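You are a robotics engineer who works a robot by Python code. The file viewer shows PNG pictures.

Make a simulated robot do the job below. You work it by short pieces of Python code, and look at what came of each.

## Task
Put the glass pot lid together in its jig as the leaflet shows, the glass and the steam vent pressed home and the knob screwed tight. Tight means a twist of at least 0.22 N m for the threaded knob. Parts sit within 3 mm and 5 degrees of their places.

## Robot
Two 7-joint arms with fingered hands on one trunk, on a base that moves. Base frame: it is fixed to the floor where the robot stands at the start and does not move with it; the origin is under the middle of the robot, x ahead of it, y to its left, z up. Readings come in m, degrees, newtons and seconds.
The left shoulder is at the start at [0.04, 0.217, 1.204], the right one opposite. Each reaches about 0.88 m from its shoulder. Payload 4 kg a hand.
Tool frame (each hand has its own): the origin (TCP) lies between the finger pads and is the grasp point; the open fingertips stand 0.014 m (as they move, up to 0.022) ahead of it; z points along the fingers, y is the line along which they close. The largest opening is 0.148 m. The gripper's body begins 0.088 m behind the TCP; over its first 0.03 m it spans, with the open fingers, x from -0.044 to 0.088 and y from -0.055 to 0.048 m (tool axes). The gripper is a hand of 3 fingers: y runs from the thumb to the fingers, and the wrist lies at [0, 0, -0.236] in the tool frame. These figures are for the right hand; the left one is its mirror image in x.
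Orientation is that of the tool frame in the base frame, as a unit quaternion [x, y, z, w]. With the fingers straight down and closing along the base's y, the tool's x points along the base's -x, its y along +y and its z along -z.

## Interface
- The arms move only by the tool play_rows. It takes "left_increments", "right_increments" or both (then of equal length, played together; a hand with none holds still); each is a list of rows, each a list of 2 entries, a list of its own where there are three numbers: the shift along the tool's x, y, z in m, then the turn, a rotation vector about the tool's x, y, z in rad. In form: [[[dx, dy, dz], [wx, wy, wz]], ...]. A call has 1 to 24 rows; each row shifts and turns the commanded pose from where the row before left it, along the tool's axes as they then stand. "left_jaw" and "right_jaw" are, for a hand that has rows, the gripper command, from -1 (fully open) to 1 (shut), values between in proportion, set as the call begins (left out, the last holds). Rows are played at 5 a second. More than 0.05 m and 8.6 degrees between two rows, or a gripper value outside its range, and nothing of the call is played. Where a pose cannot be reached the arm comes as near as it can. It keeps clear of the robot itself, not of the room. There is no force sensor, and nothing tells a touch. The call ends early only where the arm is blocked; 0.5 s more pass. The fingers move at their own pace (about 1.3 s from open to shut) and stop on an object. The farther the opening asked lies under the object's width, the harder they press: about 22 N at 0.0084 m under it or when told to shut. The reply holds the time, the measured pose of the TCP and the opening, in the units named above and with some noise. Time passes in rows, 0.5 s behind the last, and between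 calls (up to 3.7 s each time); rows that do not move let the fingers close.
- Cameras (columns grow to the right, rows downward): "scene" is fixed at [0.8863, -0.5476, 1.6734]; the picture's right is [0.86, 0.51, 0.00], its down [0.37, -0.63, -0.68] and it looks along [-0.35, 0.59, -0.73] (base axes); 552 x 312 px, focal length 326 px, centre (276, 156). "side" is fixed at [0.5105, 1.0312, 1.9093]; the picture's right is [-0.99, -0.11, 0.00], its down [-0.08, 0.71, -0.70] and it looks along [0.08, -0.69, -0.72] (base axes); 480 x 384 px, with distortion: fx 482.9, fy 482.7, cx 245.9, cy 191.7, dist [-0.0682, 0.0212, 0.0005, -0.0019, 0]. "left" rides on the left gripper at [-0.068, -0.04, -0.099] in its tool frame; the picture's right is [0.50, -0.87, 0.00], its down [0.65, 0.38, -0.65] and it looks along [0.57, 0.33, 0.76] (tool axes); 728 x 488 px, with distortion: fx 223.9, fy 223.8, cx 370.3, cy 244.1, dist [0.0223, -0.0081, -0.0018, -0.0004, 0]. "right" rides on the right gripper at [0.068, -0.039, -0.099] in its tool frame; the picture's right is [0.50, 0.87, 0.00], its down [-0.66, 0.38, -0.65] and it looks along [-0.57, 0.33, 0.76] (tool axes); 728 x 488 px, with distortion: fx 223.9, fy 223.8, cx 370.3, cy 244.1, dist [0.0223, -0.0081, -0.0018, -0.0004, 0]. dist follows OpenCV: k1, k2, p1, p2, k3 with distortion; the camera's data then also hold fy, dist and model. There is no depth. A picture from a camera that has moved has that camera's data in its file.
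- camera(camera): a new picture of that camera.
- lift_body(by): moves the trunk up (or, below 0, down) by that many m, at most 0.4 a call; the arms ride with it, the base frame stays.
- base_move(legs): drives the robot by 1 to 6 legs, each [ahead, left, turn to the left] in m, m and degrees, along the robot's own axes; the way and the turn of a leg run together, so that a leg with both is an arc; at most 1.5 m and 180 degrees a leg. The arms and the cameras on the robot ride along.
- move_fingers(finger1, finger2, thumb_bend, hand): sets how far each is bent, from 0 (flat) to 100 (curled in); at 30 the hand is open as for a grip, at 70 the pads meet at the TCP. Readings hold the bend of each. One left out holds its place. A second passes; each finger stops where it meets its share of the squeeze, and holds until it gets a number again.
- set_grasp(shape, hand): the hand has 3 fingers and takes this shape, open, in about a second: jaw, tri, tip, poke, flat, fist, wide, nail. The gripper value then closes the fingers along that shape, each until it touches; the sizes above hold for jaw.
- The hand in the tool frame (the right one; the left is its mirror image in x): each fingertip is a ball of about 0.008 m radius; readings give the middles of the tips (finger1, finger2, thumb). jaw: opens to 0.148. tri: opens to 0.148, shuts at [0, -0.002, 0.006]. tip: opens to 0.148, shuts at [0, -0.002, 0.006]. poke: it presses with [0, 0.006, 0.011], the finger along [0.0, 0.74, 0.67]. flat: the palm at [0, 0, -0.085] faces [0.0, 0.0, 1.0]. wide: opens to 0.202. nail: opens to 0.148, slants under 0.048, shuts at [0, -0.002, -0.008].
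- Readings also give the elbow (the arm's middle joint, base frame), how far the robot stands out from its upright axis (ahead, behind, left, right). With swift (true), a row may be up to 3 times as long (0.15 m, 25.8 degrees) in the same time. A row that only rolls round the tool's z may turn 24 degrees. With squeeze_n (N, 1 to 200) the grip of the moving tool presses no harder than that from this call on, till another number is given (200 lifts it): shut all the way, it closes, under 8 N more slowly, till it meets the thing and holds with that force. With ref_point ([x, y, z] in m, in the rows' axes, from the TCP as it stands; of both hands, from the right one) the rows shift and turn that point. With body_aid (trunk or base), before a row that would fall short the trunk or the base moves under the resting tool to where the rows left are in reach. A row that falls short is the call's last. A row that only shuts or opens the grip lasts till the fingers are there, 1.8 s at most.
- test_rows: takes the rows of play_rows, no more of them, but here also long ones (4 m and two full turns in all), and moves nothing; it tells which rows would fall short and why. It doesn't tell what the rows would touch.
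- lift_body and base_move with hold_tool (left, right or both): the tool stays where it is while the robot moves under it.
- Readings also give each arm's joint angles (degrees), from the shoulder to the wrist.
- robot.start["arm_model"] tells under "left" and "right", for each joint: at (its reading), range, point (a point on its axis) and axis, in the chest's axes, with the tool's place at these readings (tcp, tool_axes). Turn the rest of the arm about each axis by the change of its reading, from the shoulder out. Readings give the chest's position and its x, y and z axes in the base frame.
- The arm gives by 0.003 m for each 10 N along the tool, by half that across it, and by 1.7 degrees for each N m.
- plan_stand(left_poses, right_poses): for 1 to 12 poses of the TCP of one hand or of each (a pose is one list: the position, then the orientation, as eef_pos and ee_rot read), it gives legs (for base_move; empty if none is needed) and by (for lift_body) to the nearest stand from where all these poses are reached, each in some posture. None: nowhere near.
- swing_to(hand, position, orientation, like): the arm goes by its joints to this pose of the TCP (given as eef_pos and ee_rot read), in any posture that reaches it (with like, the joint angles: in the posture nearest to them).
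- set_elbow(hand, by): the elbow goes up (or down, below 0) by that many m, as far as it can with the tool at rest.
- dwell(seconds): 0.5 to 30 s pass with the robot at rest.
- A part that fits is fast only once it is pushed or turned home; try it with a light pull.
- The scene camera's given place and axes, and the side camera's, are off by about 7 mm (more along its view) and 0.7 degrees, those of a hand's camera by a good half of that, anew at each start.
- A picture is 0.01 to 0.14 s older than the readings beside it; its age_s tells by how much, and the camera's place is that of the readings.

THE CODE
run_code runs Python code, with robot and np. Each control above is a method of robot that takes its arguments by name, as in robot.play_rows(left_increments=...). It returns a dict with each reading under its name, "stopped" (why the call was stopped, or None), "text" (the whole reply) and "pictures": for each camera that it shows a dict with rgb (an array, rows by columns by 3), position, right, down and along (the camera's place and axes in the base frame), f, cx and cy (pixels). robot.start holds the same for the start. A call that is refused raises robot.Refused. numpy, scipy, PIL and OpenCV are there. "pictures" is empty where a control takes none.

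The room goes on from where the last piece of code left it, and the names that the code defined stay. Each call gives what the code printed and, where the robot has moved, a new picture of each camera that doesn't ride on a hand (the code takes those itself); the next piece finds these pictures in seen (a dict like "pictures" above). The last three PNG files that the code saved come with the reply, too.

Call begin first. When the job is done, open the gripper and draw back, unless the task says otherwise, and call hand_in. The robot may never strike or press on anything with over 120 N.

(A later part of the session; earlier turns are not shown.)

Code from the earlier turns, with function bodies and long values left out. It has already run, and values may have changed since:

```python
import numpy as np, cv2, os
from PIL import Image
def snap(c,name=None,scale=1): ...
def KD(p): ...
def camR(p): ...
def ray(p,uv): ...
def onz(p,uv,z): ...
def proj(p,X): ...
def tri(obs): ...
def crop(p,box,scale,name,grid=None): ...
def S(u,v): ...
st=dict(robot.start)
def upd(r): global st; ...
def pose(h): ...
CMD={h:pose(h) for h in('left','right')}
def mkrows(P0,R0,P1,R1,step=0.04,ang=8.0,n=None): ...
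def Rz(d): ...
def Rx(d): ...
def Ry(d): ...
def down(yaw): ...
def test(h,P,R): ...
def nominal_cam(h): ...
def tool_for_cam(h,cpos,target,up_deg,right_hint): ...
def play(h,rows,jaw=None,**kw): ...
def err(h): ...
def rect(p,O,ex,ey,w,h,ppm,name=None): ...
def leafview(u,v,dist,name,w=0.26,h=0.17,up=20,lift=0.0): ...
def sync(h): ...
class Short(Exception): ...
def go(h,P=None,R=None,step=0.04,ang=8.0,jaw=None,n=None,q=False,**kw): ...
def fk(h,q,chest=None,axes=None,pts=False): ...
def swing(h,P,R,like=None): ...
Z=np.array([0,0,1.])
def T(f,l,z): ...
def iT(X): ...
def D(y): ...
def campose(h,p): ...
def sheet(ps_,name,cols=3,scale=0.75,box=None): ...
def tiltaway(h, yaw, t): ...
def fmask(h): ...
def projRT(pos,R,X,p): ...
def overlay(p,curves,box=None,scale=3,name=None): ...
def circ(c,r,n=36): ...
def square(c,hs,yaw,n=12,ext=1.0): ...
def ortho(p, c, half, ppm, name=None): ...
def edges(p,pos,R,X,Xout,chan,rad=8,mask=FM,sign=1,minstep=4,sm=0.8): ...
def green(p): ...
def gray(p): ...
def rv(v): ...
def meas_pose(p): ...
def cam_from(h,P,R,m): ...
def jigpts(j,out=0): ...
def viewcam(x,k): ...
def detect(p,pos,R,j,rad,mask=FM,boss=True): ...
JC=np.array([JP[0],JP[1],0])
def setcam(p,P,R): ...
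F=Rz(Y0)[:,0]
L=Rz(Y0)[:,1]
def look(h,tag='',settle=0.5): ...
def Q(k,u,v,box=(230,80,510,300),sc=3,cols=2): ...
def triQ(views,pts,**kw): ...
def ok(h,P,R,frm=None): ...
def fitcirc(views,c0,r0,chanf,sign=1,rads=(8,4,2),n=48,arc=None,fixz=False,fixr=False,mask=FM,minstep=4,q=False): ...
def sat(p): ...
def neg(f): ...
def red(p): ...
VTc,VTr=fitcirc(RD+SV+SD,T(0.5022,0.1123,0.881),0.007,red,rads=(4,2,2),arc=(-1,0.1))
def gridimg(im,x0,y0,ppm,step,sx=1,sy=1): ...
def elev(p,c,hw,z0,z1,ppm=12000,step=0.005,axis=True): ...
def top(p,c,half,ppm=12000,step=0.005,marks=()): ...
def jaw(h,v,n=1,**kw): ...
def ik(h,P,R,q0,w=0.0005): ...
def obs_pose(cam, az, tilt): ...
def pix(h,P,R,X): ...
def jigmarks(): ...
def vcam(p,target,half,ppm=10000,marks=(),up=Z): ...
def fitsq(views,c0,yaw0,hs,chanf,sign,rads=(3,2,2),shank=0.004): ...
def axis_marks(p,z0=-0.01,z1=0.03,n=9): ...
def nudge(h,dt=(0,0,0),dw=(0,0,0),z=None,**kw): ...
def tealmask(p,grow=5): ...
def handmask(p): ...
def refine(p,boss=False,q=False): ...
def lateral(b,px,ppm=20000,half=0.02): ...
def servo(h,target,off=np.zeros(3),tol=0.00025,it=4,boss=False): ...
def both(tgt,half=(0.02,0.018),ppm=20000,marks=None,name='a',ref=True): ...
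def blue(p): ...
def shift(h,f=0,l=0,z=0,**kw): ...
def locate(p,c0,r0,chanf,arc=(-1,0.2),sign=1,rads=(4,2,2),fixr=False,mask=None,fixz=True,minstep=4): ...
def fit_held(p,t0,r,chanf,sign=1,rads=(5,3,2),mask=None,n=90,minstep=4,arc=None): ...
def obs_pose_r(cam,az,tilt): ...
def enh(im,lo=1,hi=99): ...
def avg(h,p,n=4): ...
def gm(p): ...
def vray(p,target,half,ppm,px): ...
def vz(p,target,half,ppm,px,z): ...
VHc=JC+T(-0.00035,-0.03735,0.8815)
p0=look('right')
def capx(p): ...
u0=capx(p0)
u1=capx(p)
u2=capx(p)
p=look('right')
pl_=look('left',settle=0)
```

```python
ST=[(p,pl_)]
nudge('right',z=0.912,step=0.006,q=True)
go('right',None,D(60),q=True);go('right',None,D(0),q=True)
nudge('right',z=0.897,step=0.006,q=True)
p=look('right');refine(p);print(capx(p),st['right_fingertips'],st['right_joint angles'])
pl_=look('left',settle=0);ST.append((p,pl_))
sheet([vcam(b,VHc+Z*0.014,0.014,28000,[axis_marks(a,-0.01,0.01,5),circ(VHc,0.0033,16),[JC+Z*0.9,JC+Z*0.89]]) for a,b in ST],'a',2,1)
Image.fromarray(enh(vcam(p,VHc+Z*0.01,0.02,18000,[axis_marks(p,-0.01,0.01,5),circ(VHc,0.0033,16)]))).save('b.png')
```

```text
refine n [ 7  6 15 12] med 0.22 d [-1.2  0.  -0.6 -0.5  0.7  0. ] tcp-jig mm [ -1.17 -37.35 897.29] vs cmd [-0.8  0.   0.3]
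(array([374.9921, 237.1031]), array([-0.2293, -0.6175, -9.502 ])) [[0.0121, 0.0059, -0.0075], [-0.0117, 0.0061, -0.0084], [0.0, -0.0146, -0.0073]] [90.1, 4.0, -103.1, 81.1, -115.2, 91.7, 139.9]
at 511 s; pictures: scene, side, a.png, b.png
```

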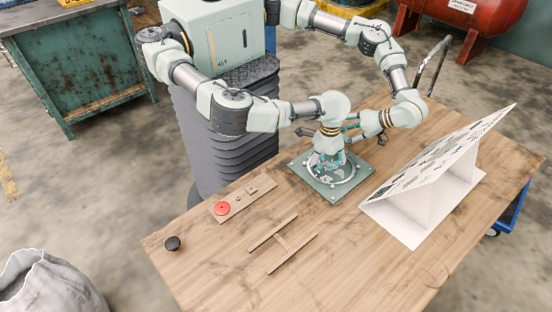

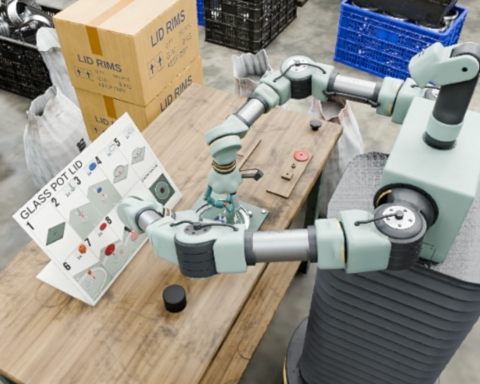

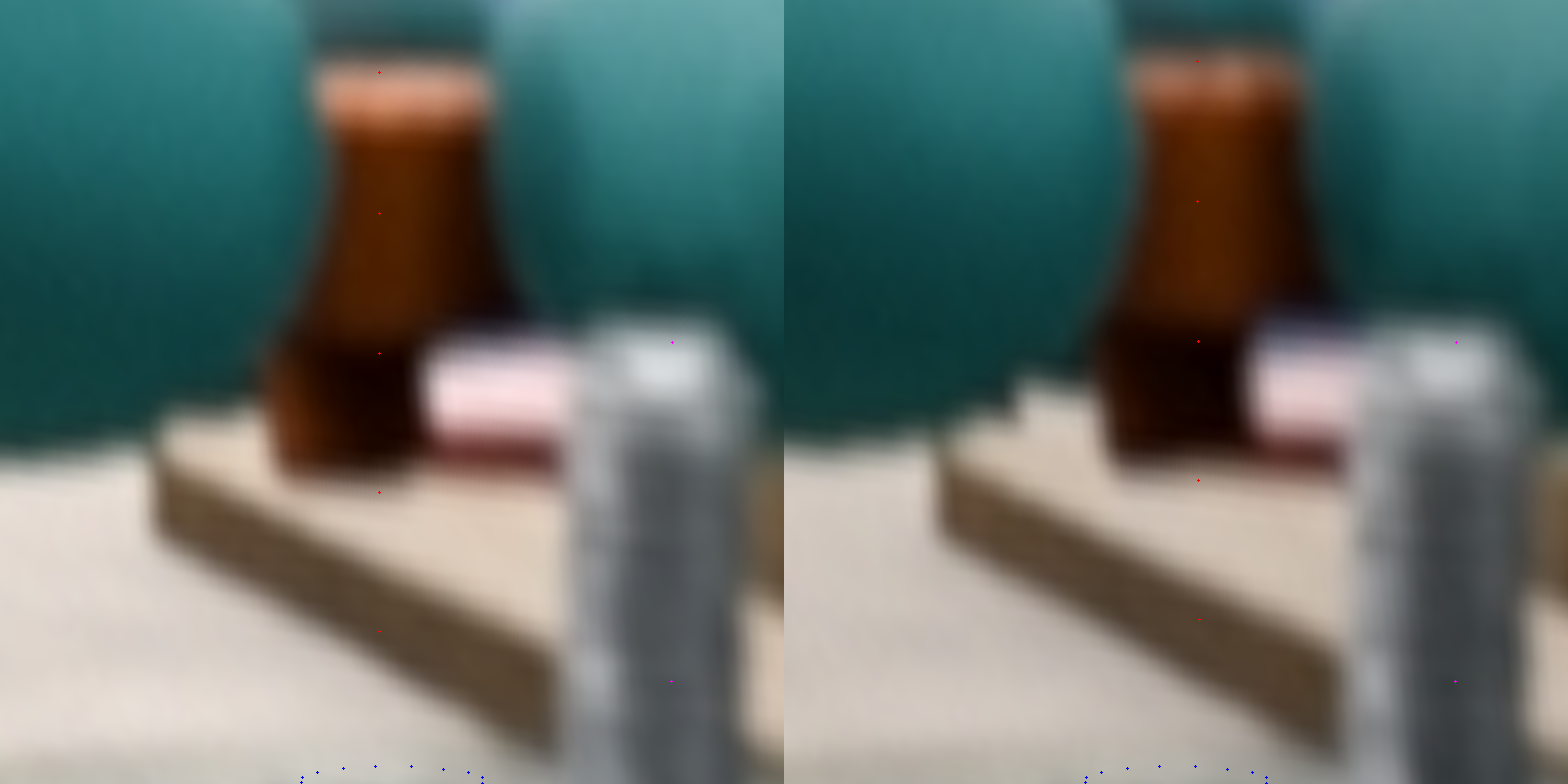

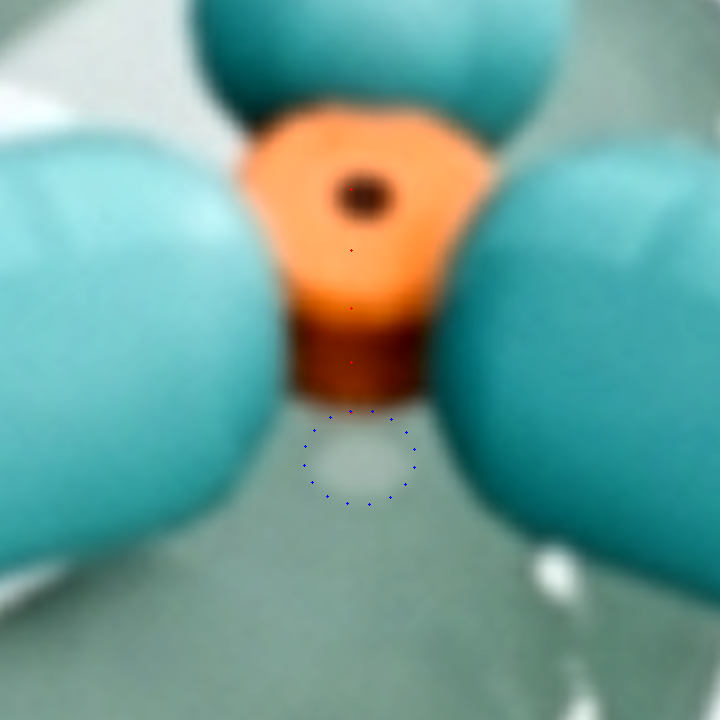

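```python
OFF=np.array([0.00006,-0.00086,0.0043])
p=servo('right',VHc+Z*0.002,OFF,tol=0.00025,it=5)
pl_=look('left',settle=0)
m=[[p['P']+p['R']@OFF],circ(VHc,0.0033,16),[JC+Z*0.9,JC+Z*0.89]]
sheet([vcam(pl_,VHc+Z*0.004,0.014,28000,m),vcam(p,VHc+Z*0.004,0.014,28000,m)],'a',2,1);print(capx(p))
```

```text
servo err mm [ 0.9   0.87 -9.55]
  servo err mm [-0.15  0.32 -0.21]
  servo err mm [-0.2   0.37 -0.28]
  servo err mm [-0.18 -0.55  0.17]
  servo err mm [-0.1  -0.01 -0.36]
(array([374.9788, 237.1107]), array([-0.2366, -0.6212, -9.5027]))
at 516 s; pictures: scene, side, a.png
```

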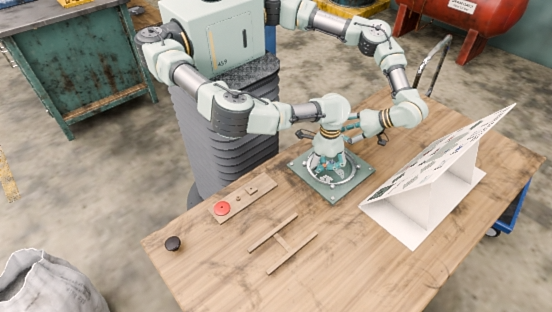

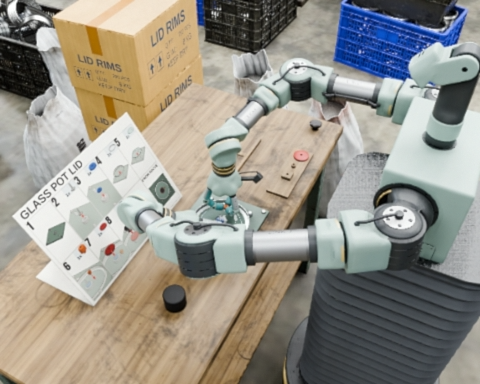

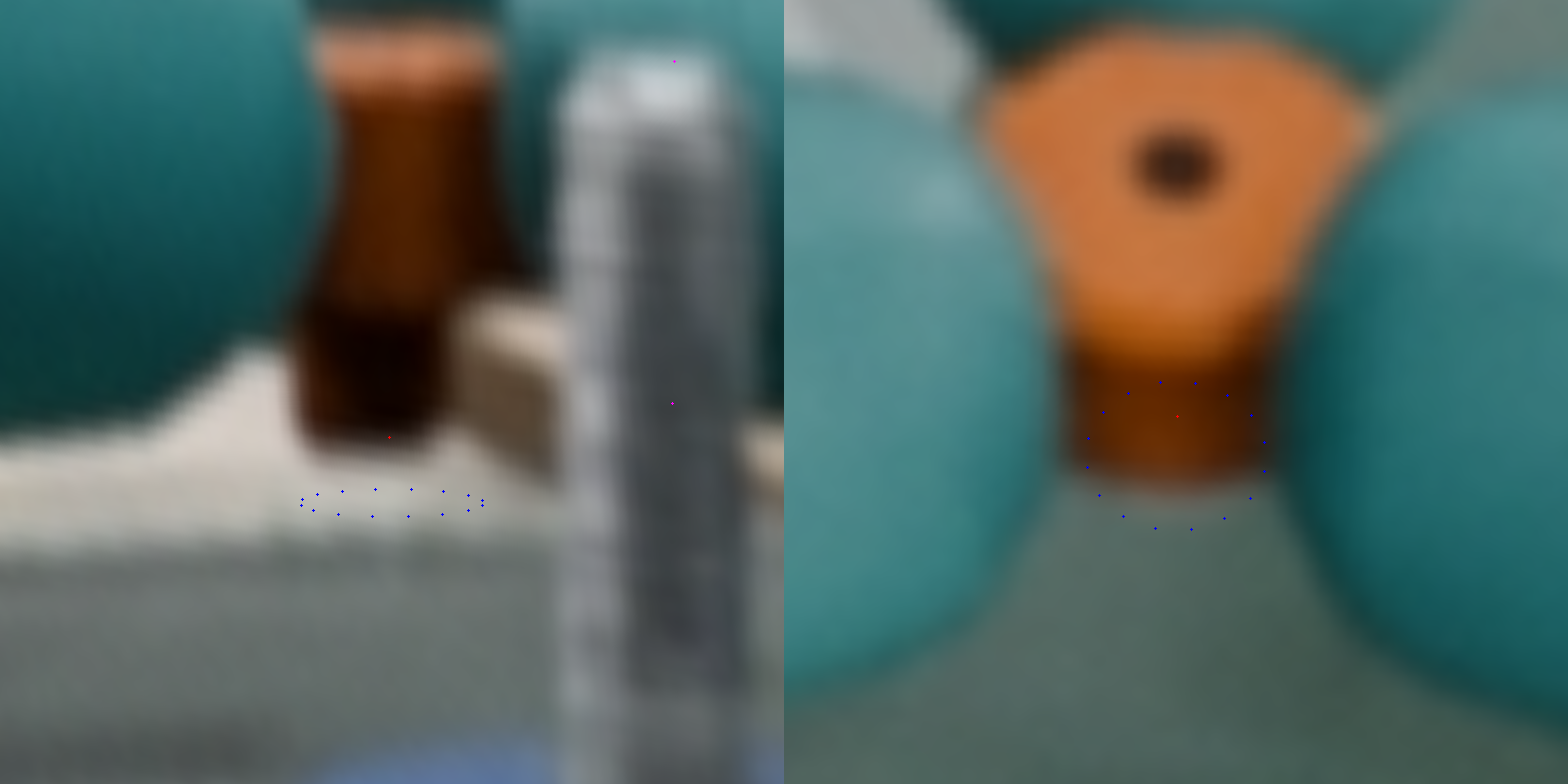

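```python
shift('right',-0.15,0,-4.2,step=0.0007)
p=look('right');refine(p);print(capx(p),iT(p['P']+p['R']@OFF-VHc)*1000)
pl_=look('left',settle=0)
m=[[p['P']+p['R']@OFF],circ(VHc,0.0033,16),[JC+Z*0.9,JC+Z*0.89]]
sheet([vcam(pl_,VHc+Z*0.004,0.014,28000,m),vcam(p,VHc+Z*0.004,0.014,28000,m)],'a',2,1)
```

```text
refine n [ 6  7 14 10] med 0.2 d [-0.5  0.1 -0.3 -0.4 -0.1  1.1] tcp-jig mm [ -0.29 -36.58 883.4 ] vs cmd [-0.1 -0.1 -0.5]
(array([374.582 , 237.3421]), array([-0.4708, -0.7219, -9.5038])) [-0.0236 -0.0797 -2.4028]
at 518 s; pictures: scene, side, a.png
```

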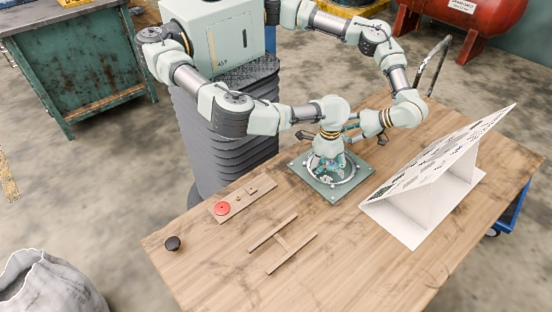

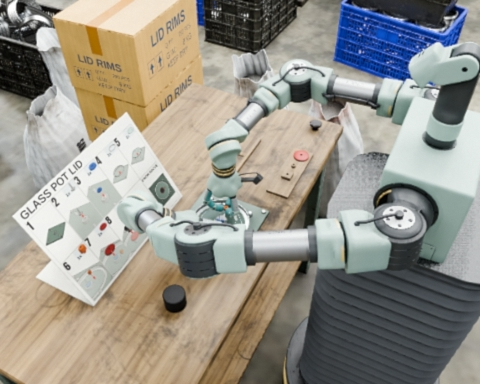

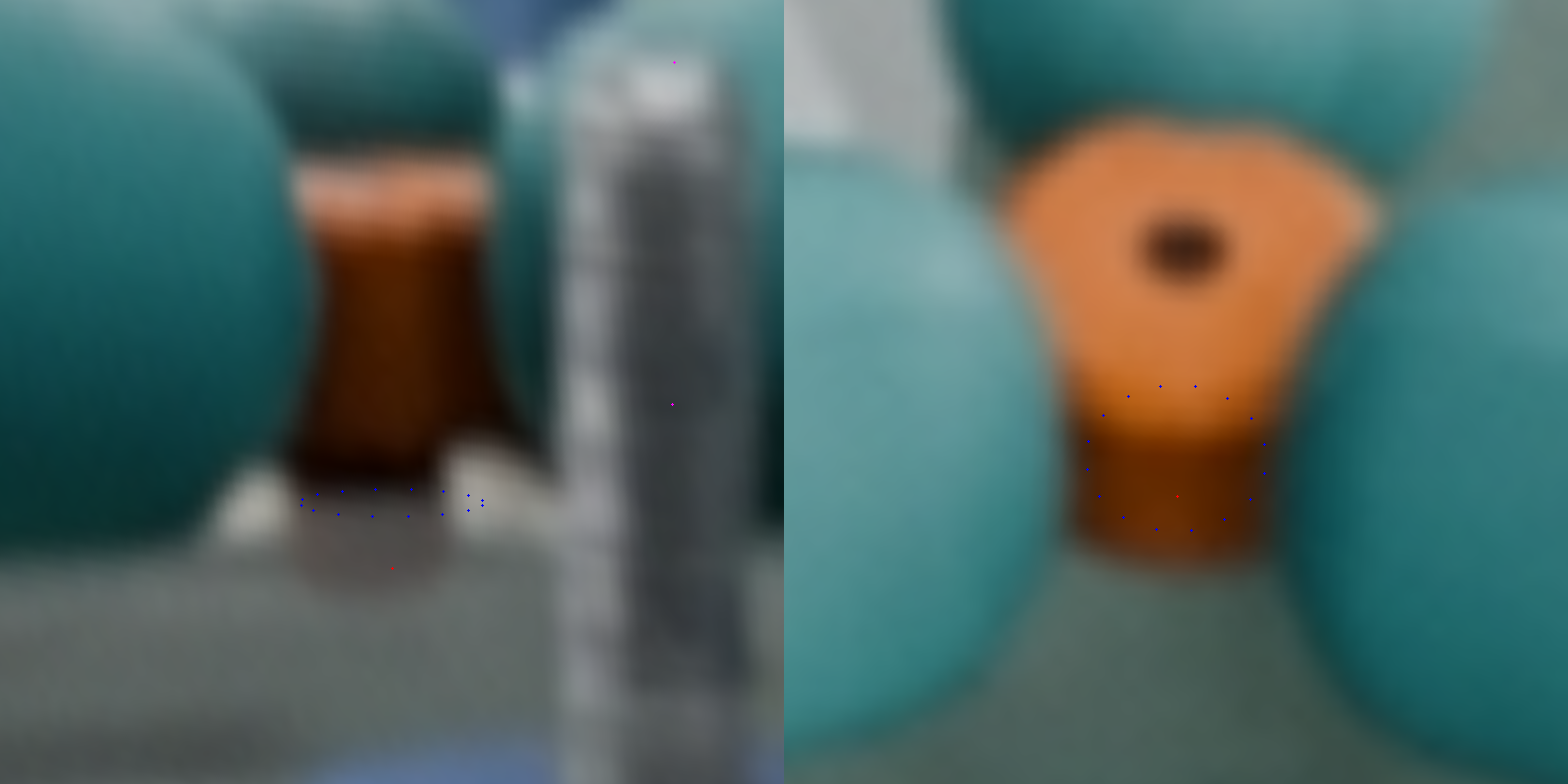

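```python
shift('right',0,0,-2.5,step=0.0007)
p=look('right');refine(p);print(capx(p),iT(p['P']+p['R']@OFF-VHc)*1000)
a=look('left',settle=0)
jaw('right',0.62);upd(robot.dwell(seconds=0.5))
nudge('right',z=0.925,step=0.006,q=True)
p=look('right');refine(p)
pl_=look('left',settle=0);vent0=pl_
m=[circ(VHc,0.007,24),circ(VHc+Z*0.009,0.007,24),[JC+Z*0.9,JC+Z*0.89]]
sheet([vcam(a,VHc+Z*0.004,0.014,24000),vcam(pl_,VHc+Z*0.004,0.014,24000,m),vcam(p,VHc+Z*0.004,0.014,24000,m)],'a',3,1)
```

```text
refine n [ 6  7 14 10] med 0.23 d [-0.7 -0.1 -0.1 -0.6  0.2 -0.6] tcp-jig mm [ -0.31 -36.49 881.76] vs cmd [-0.1 -0.1  0.3]
(array([374.5846, 237.3379]), array([-0.468 , -0.722 , -9.5033])) [-0.0393  0.007  -4.043 ]
refine n [ 8  4 15 13] med 0.18 d [-0.   0.3 -1.1 -0.4  0.   0.3] tcp-jig mm [ -0.17 -35.81 924.97] vs cmd [-0.   0.6 -0. ]
at 524 s; pictures: scene, side
```

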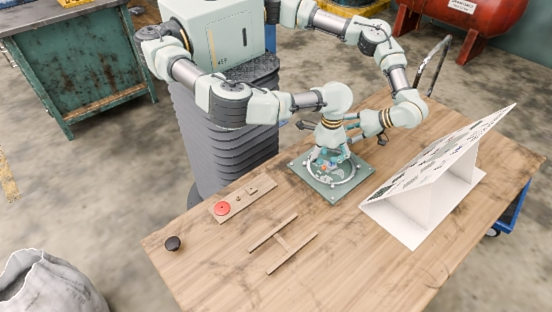

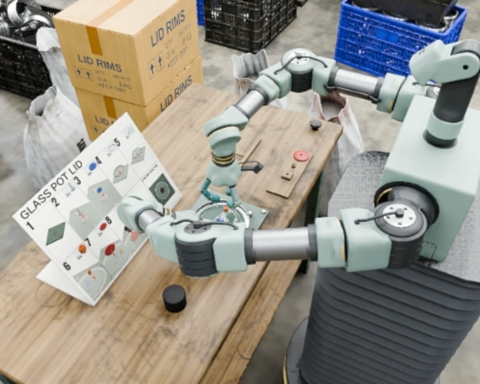

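```python
sheet([vcam(a,VHc+Z*0.004,0.014,20000),vcam(pl_,VHc+Z*0.004,0.014,20000,m),vcam(p,VHc+Z*0.004,0.014,20000,m)],'a2',3,1)
```

```text
at 524 s; pictures: a2.png
```

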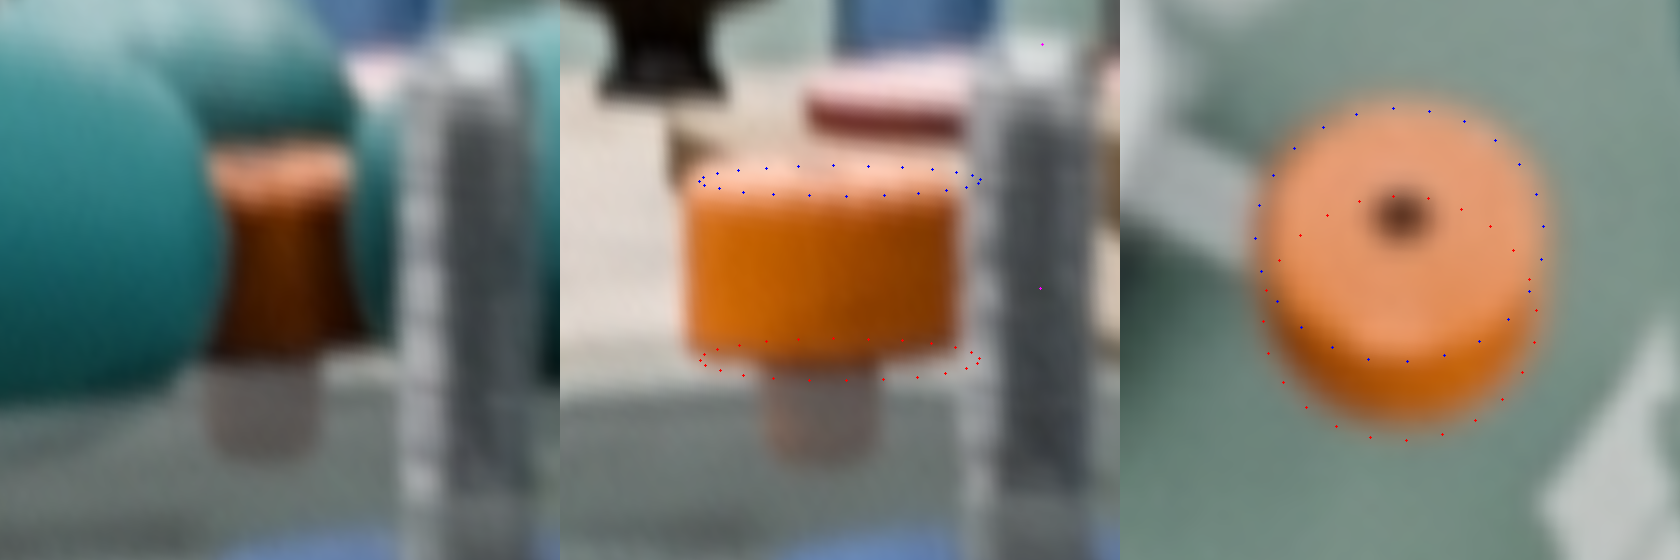

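```python
nudge('right',z=0.935,q=True)
r=upd(robot.set_grasp(shape='jaw',hand='right'));jaw('right',1,squeeze_n=200);upd(robot.dwell(seconds=1));print(st['right_fingertips'])
p=servo('right',[VHc[0],VHc[1],0.909],tol=0.0004,it=3);bias=p['P']-CMD['right'][0]
ims=[]
for d in(5,4,3.5,3.5):
    shift('right',0,0,-d,step=0.0015)
    p=look('right');refine(p,q=True);e=(p['P']-CMD['right'][0]-bias)*1000
    print('z',p['P'][2].round(4),'give',iT(e).round(1),'F~',(e[2]/0.3).round(0),st['right_fingertips'])
    ims.append(look('left',settle=0))
    if np.abs(e[:2]).max()>2.5: break
nudge('right',z=0.925,step=0.004,q=True)
ims.append(look('left'))
sheet([vcam(b,VHc+Z*0.006,0.014,18000) for b in[vent0]+ims],'a',3,1)
```

```text
[[0.0048, 0.0039, 0.0054], [-0.0049, 0.0038, 0.006], [0.0005, -0.0048, 0.0056]]
  servo err mm [ -0.11  -1.18 -25.42]
  servo err mm [ 0.5   0.07 -2.6 ]
  servo err mm [-0.11 -0.13 -0.08]
z 0.9053 give [ 0.5 -0.2  1.2] F~ 4.0 [[0.0048, 0.0039, 0.0054], [-0.0049, 0.0038, 0.006], [0.0005, -0.0048, 0.0056]]
z 0.9051 give [ 0.6 -0.1  5.1] F~ 17.0 [[0.0055, 0.0042, 0.0059], [-0.0049, 0.0038, 0.006], [0.0006, -0.006, 0.005]]
z 0.905 give [0.6 0.5 8.4] F~ 28.0 [[0.0053, 0.0026, 0.0055], [-0.0049, 0.002, 0.0049], [-0.0013, -0.0067, 0.0072]]
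z 0.9045 give [ 0.9  0.3 11.5] F~ 38.0 [[0.0053, 0.0026, 0.0055], [-0.0049, 0.002, 0.0049], [-0.0007, -0.006, 0.0064]]
at 544 s; pictures: scene, side, a.png
```

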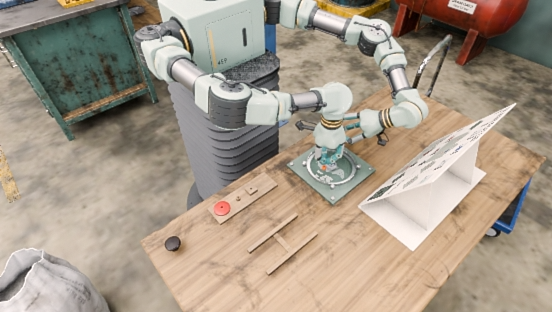

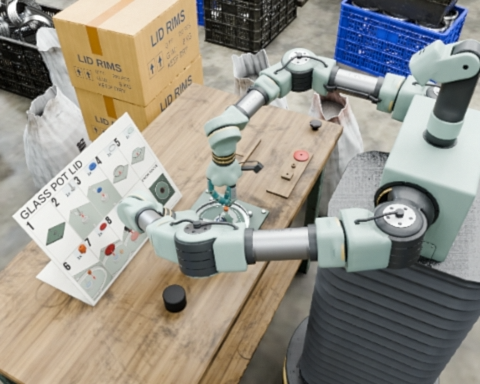

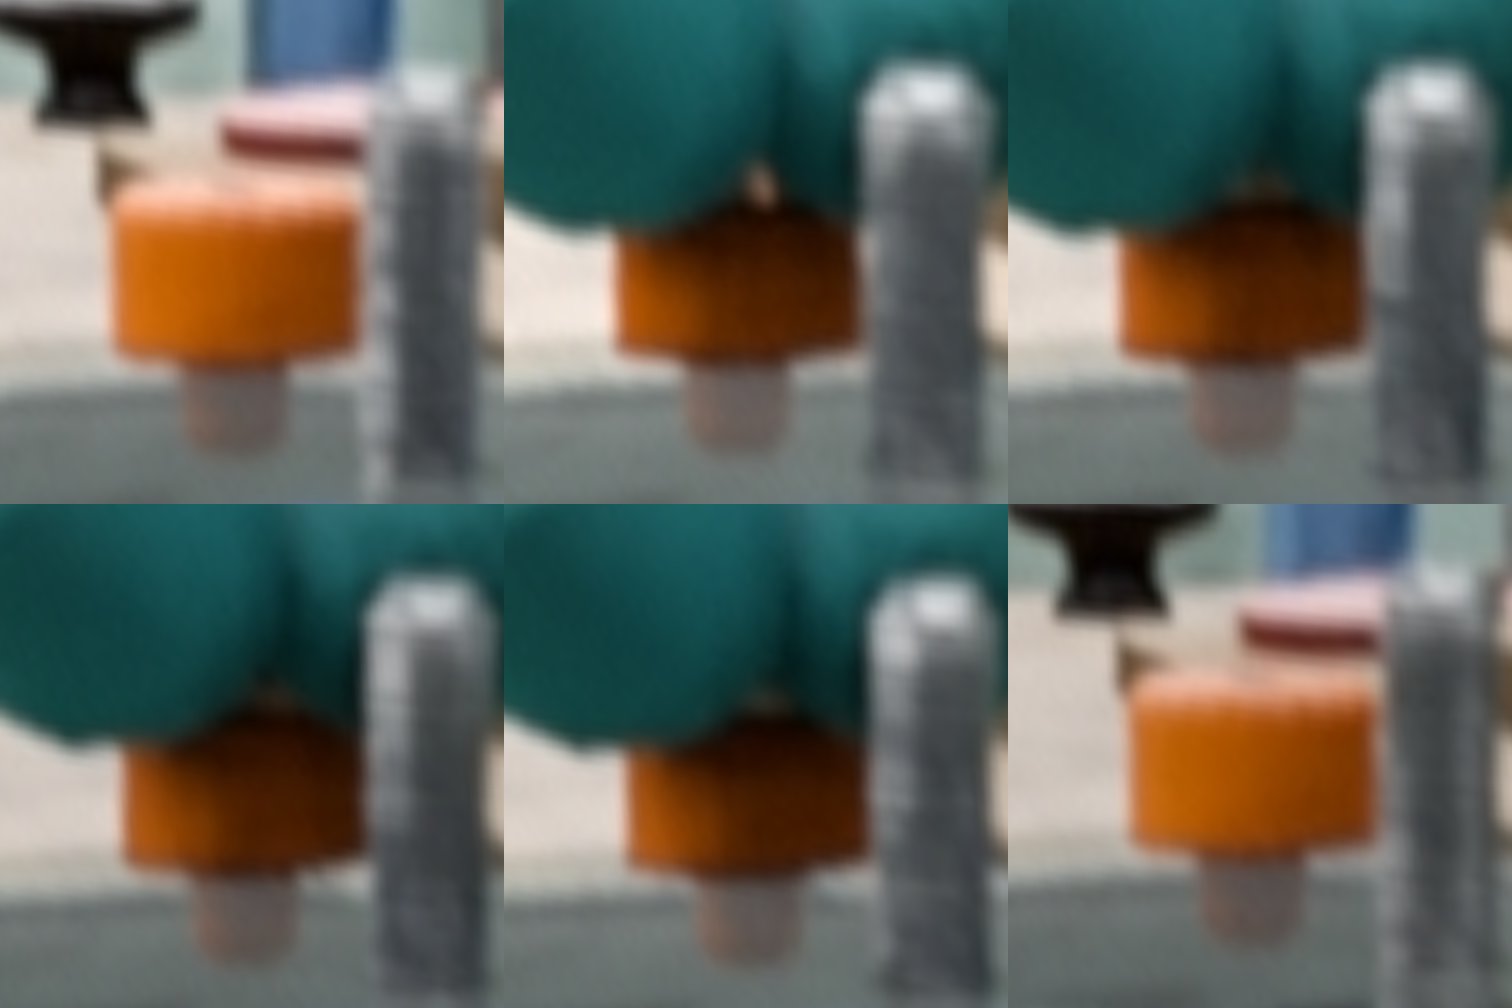

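```python
nudge('right',z=0.935,q=True)
r=upd(robot.set_grasp(shape='nail',hand='right'));jaw('right',0.66);upd(robot.dwell(seconds=1))
p=servo('right',[VHc[0],VHc[1],0.894],tol=0.0004,it=3)
p=servo('right',[VHc[0],VHc[1],0.8825],tol=0.0004,it=3);bias=p['P']-CMD['right'][0]
jaw('right',1,squeeze_n=5);upd(robot.dwell(seconds=1))
pa=look('right');refine(pa);print(capx(pa),st['right_fingertips']);a=look('left',settle=0)
shift('right',0,0,3,step=0.0008)
pb=look('right');refine(pb);print(capx(pb),st['right_fingertips']);b=look('left',settle=0)
shift('right',0,0,-3,step=0.0008)
pc=look('right');refine(pc);print(capx(pc),st['right_fingertips']);c=look('left',settle=0)
sheet([vcam(k,JC+Z*0.877,(0.05,0.022),10000) for k in(a,b,c)],'a',1,1)
sheet([vcam(k,JC+Z*0.868-0.07*L-0.03*F,(0.05,0.022),10000) for k in(pa,pb,pc)],'b',1,1)
```

```text
servo err mm [ -0.33   0.42 -41.25]
  servo err mm [ 0.18 -0.26 -3.29]
  servo err mm [-0.26 -0.04 -0.37]
  servo err mm [ -0.26   0.01 -11.91]
  servo err mm [ 0.32 -0.2  -1.43]
  servo err mm [-0.36 -0.45  0.11]
refine n [ 6  6 14 10] med 0.24 d [-0.2  0.5 -0.8 -0.8 -0.1 -0.6] tcp-jig mm [  0.05 -37.   882.21] vs cmd [-0.1  0.5 -0.7]
(array([375.8721, 235.512 ]), array([ 0.9013, -0.7589, -9.4976])) [[0.0115, 0.0067, -0.0085], [-0.0099, 0.0064, -0.0079], [-0.0002, -0.0134, -0.0079]]
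refine n [ 6  6 14 11] med 0.21 d [-0.9 -0.1 -0.4 -0.8  0.3 -0.3] tcp-jig mm [ -0.58 -37.22 884.21] vs cmd [-0.7  0.2 -1.7]
(array([376.0851, 235.2809]), array([ 1.0855, -0.7409, -9.4962])) [[0.0117, 0.0078, -0.0086], [-0.0099, 0.0064, -0.0079], [-0.0002, -0.0134, -0.0079]]
refine n [ 6  6 14 10] med 0.27 d [-1.2  0.  -0.8 -1.1  0.3 -0.3] tcp-jig mm [  0.19 -37.47 882.01] vs cmd [ 0.1 -0.  -0.9]
(array([376.0391, 236.0284]), array([ 0.6505, -0.5096, -9.498 ])) [[0.0122, 0.0053, -0.0088], [-0.0104, 0.0043, -0.0077], [-0.0002, -0.0134, -0.0079]]
at 561 s; pictures: scene, side, a.png, b.png
```

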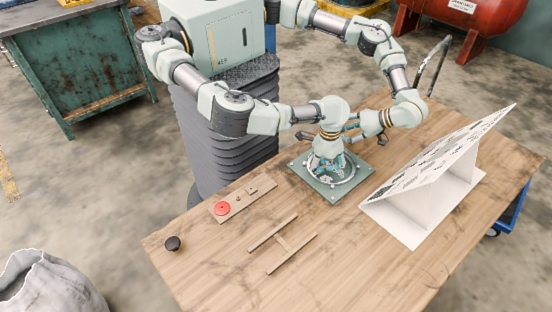

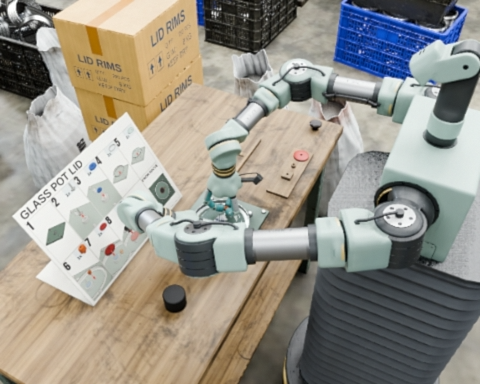

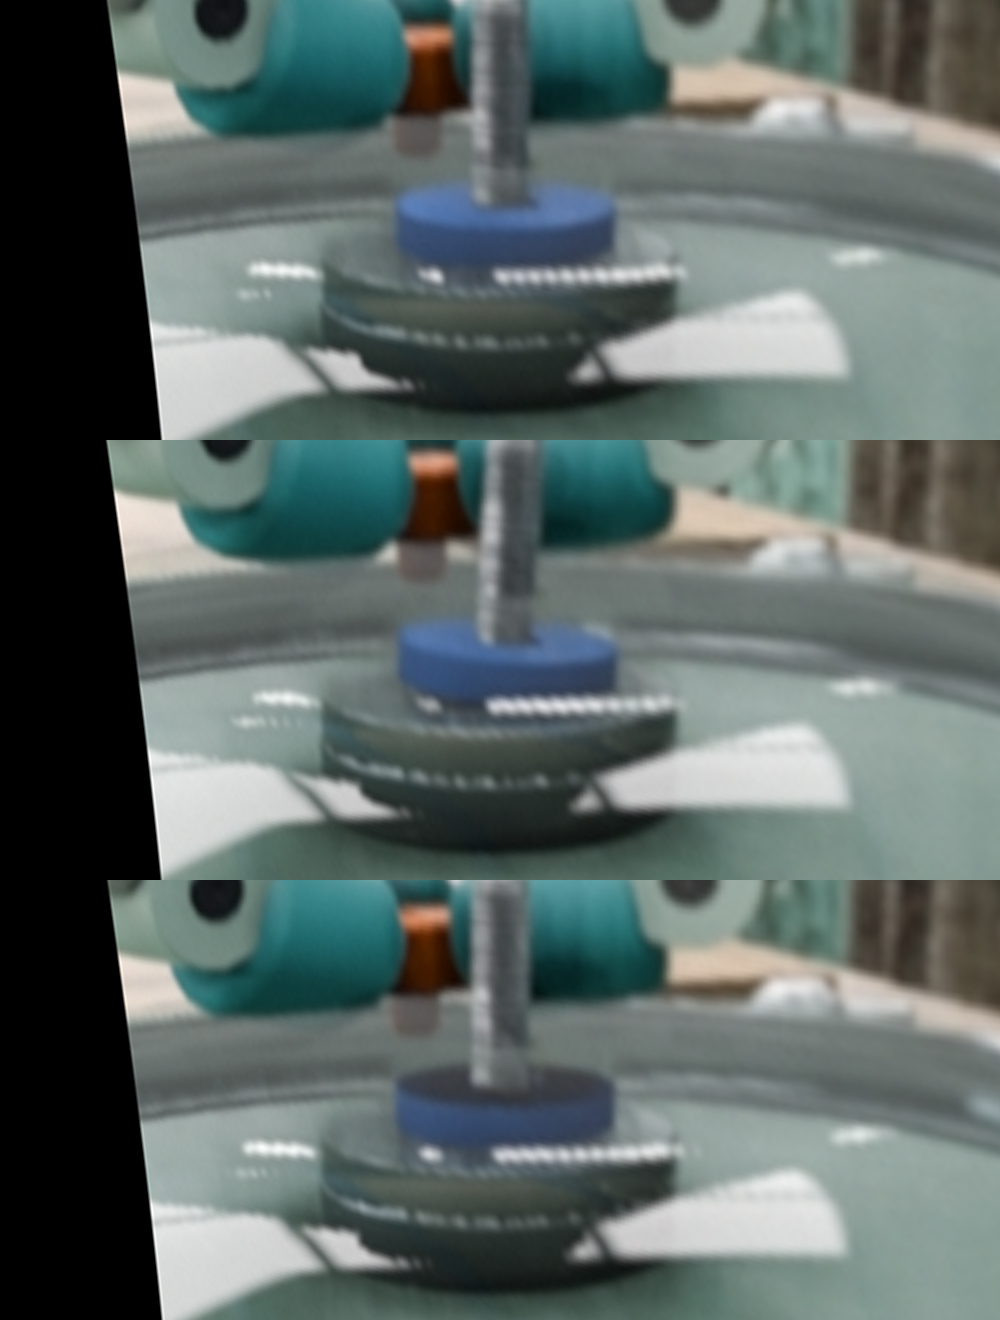

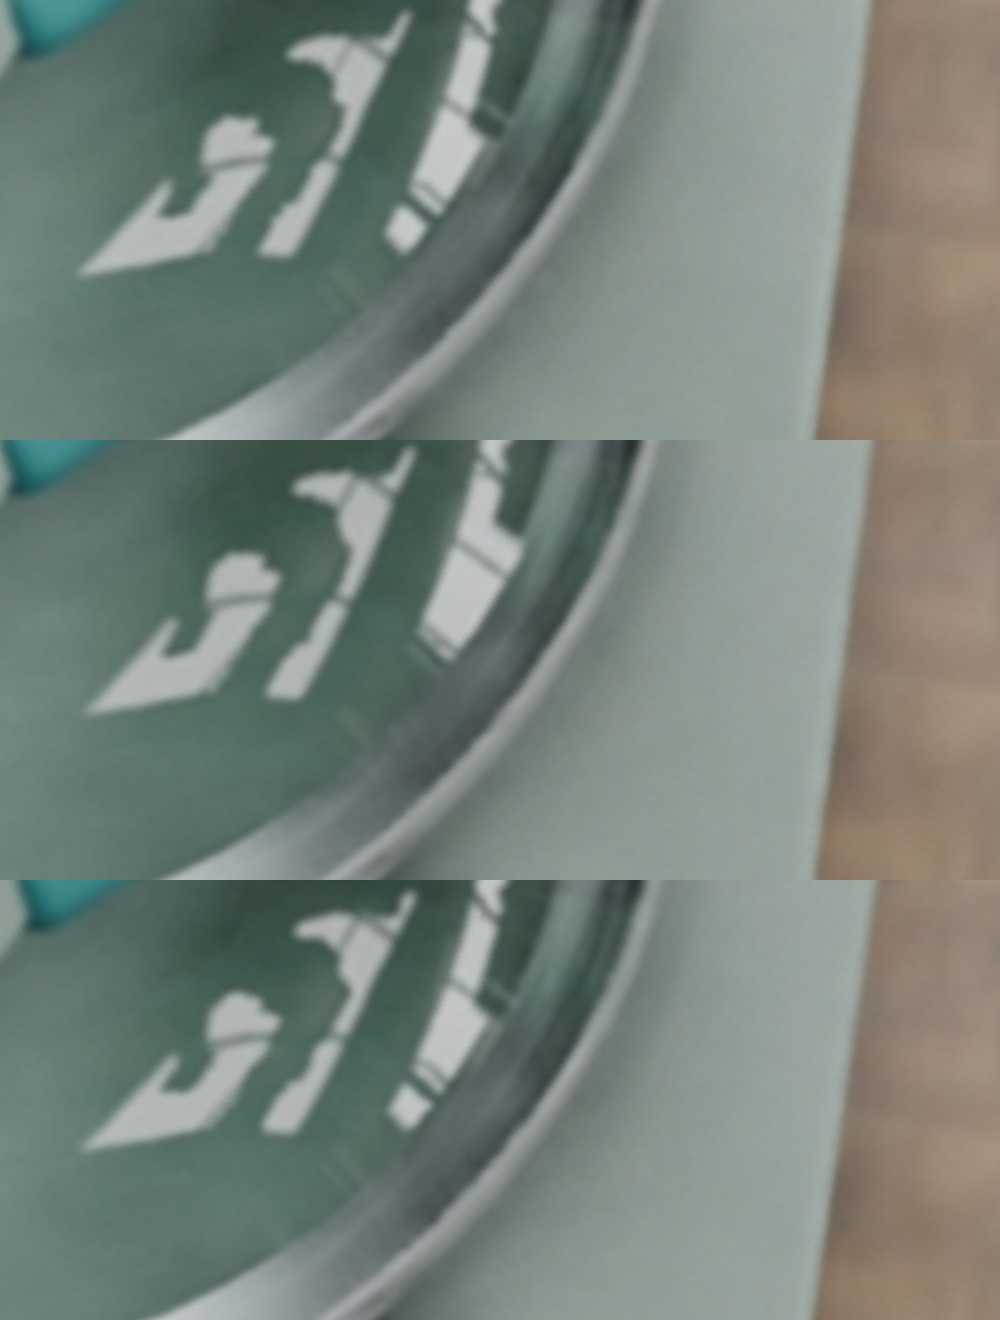

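```python
PULL=(a,b,c,pa,pb,pc)
def rawv(k,ref,tgt,half,ppm):
    q=dict(ref);q['rgb']=k['rgb'];return vcam(q,tgt,half,ppm)
sheet([rawv(k,a,JC+Z*0.872-0.03*F,(0.075,0.026),10000) for k in(a,b,c)],'a',1,1)
jaw('right',0.62);upd(robot.dwell(seconds=0.5))
nudge('right',z=0.925,step=0.006,q=True)
p=look('right');refine(p);d=look('left',settle=0)
overlay(p,[],(100,0,640,380),2.5,'r');
Image.fromarray(rawv(d,a,JC+Z*0.872-0.03*F,(0.075,0.026),10000)).save('b.png')
```

```text
refine n [ 9  3 15 13] med 0.15 d [-0.9 -0.3  0.9  0.1  0.4 -0.1] tcp-jig mm [ -0.12 -37.15 924.54] vs cmd [-0.2  0.3 -0.5]
at 566 s; pictures: scene, side, a.png, r.png, b.png
```

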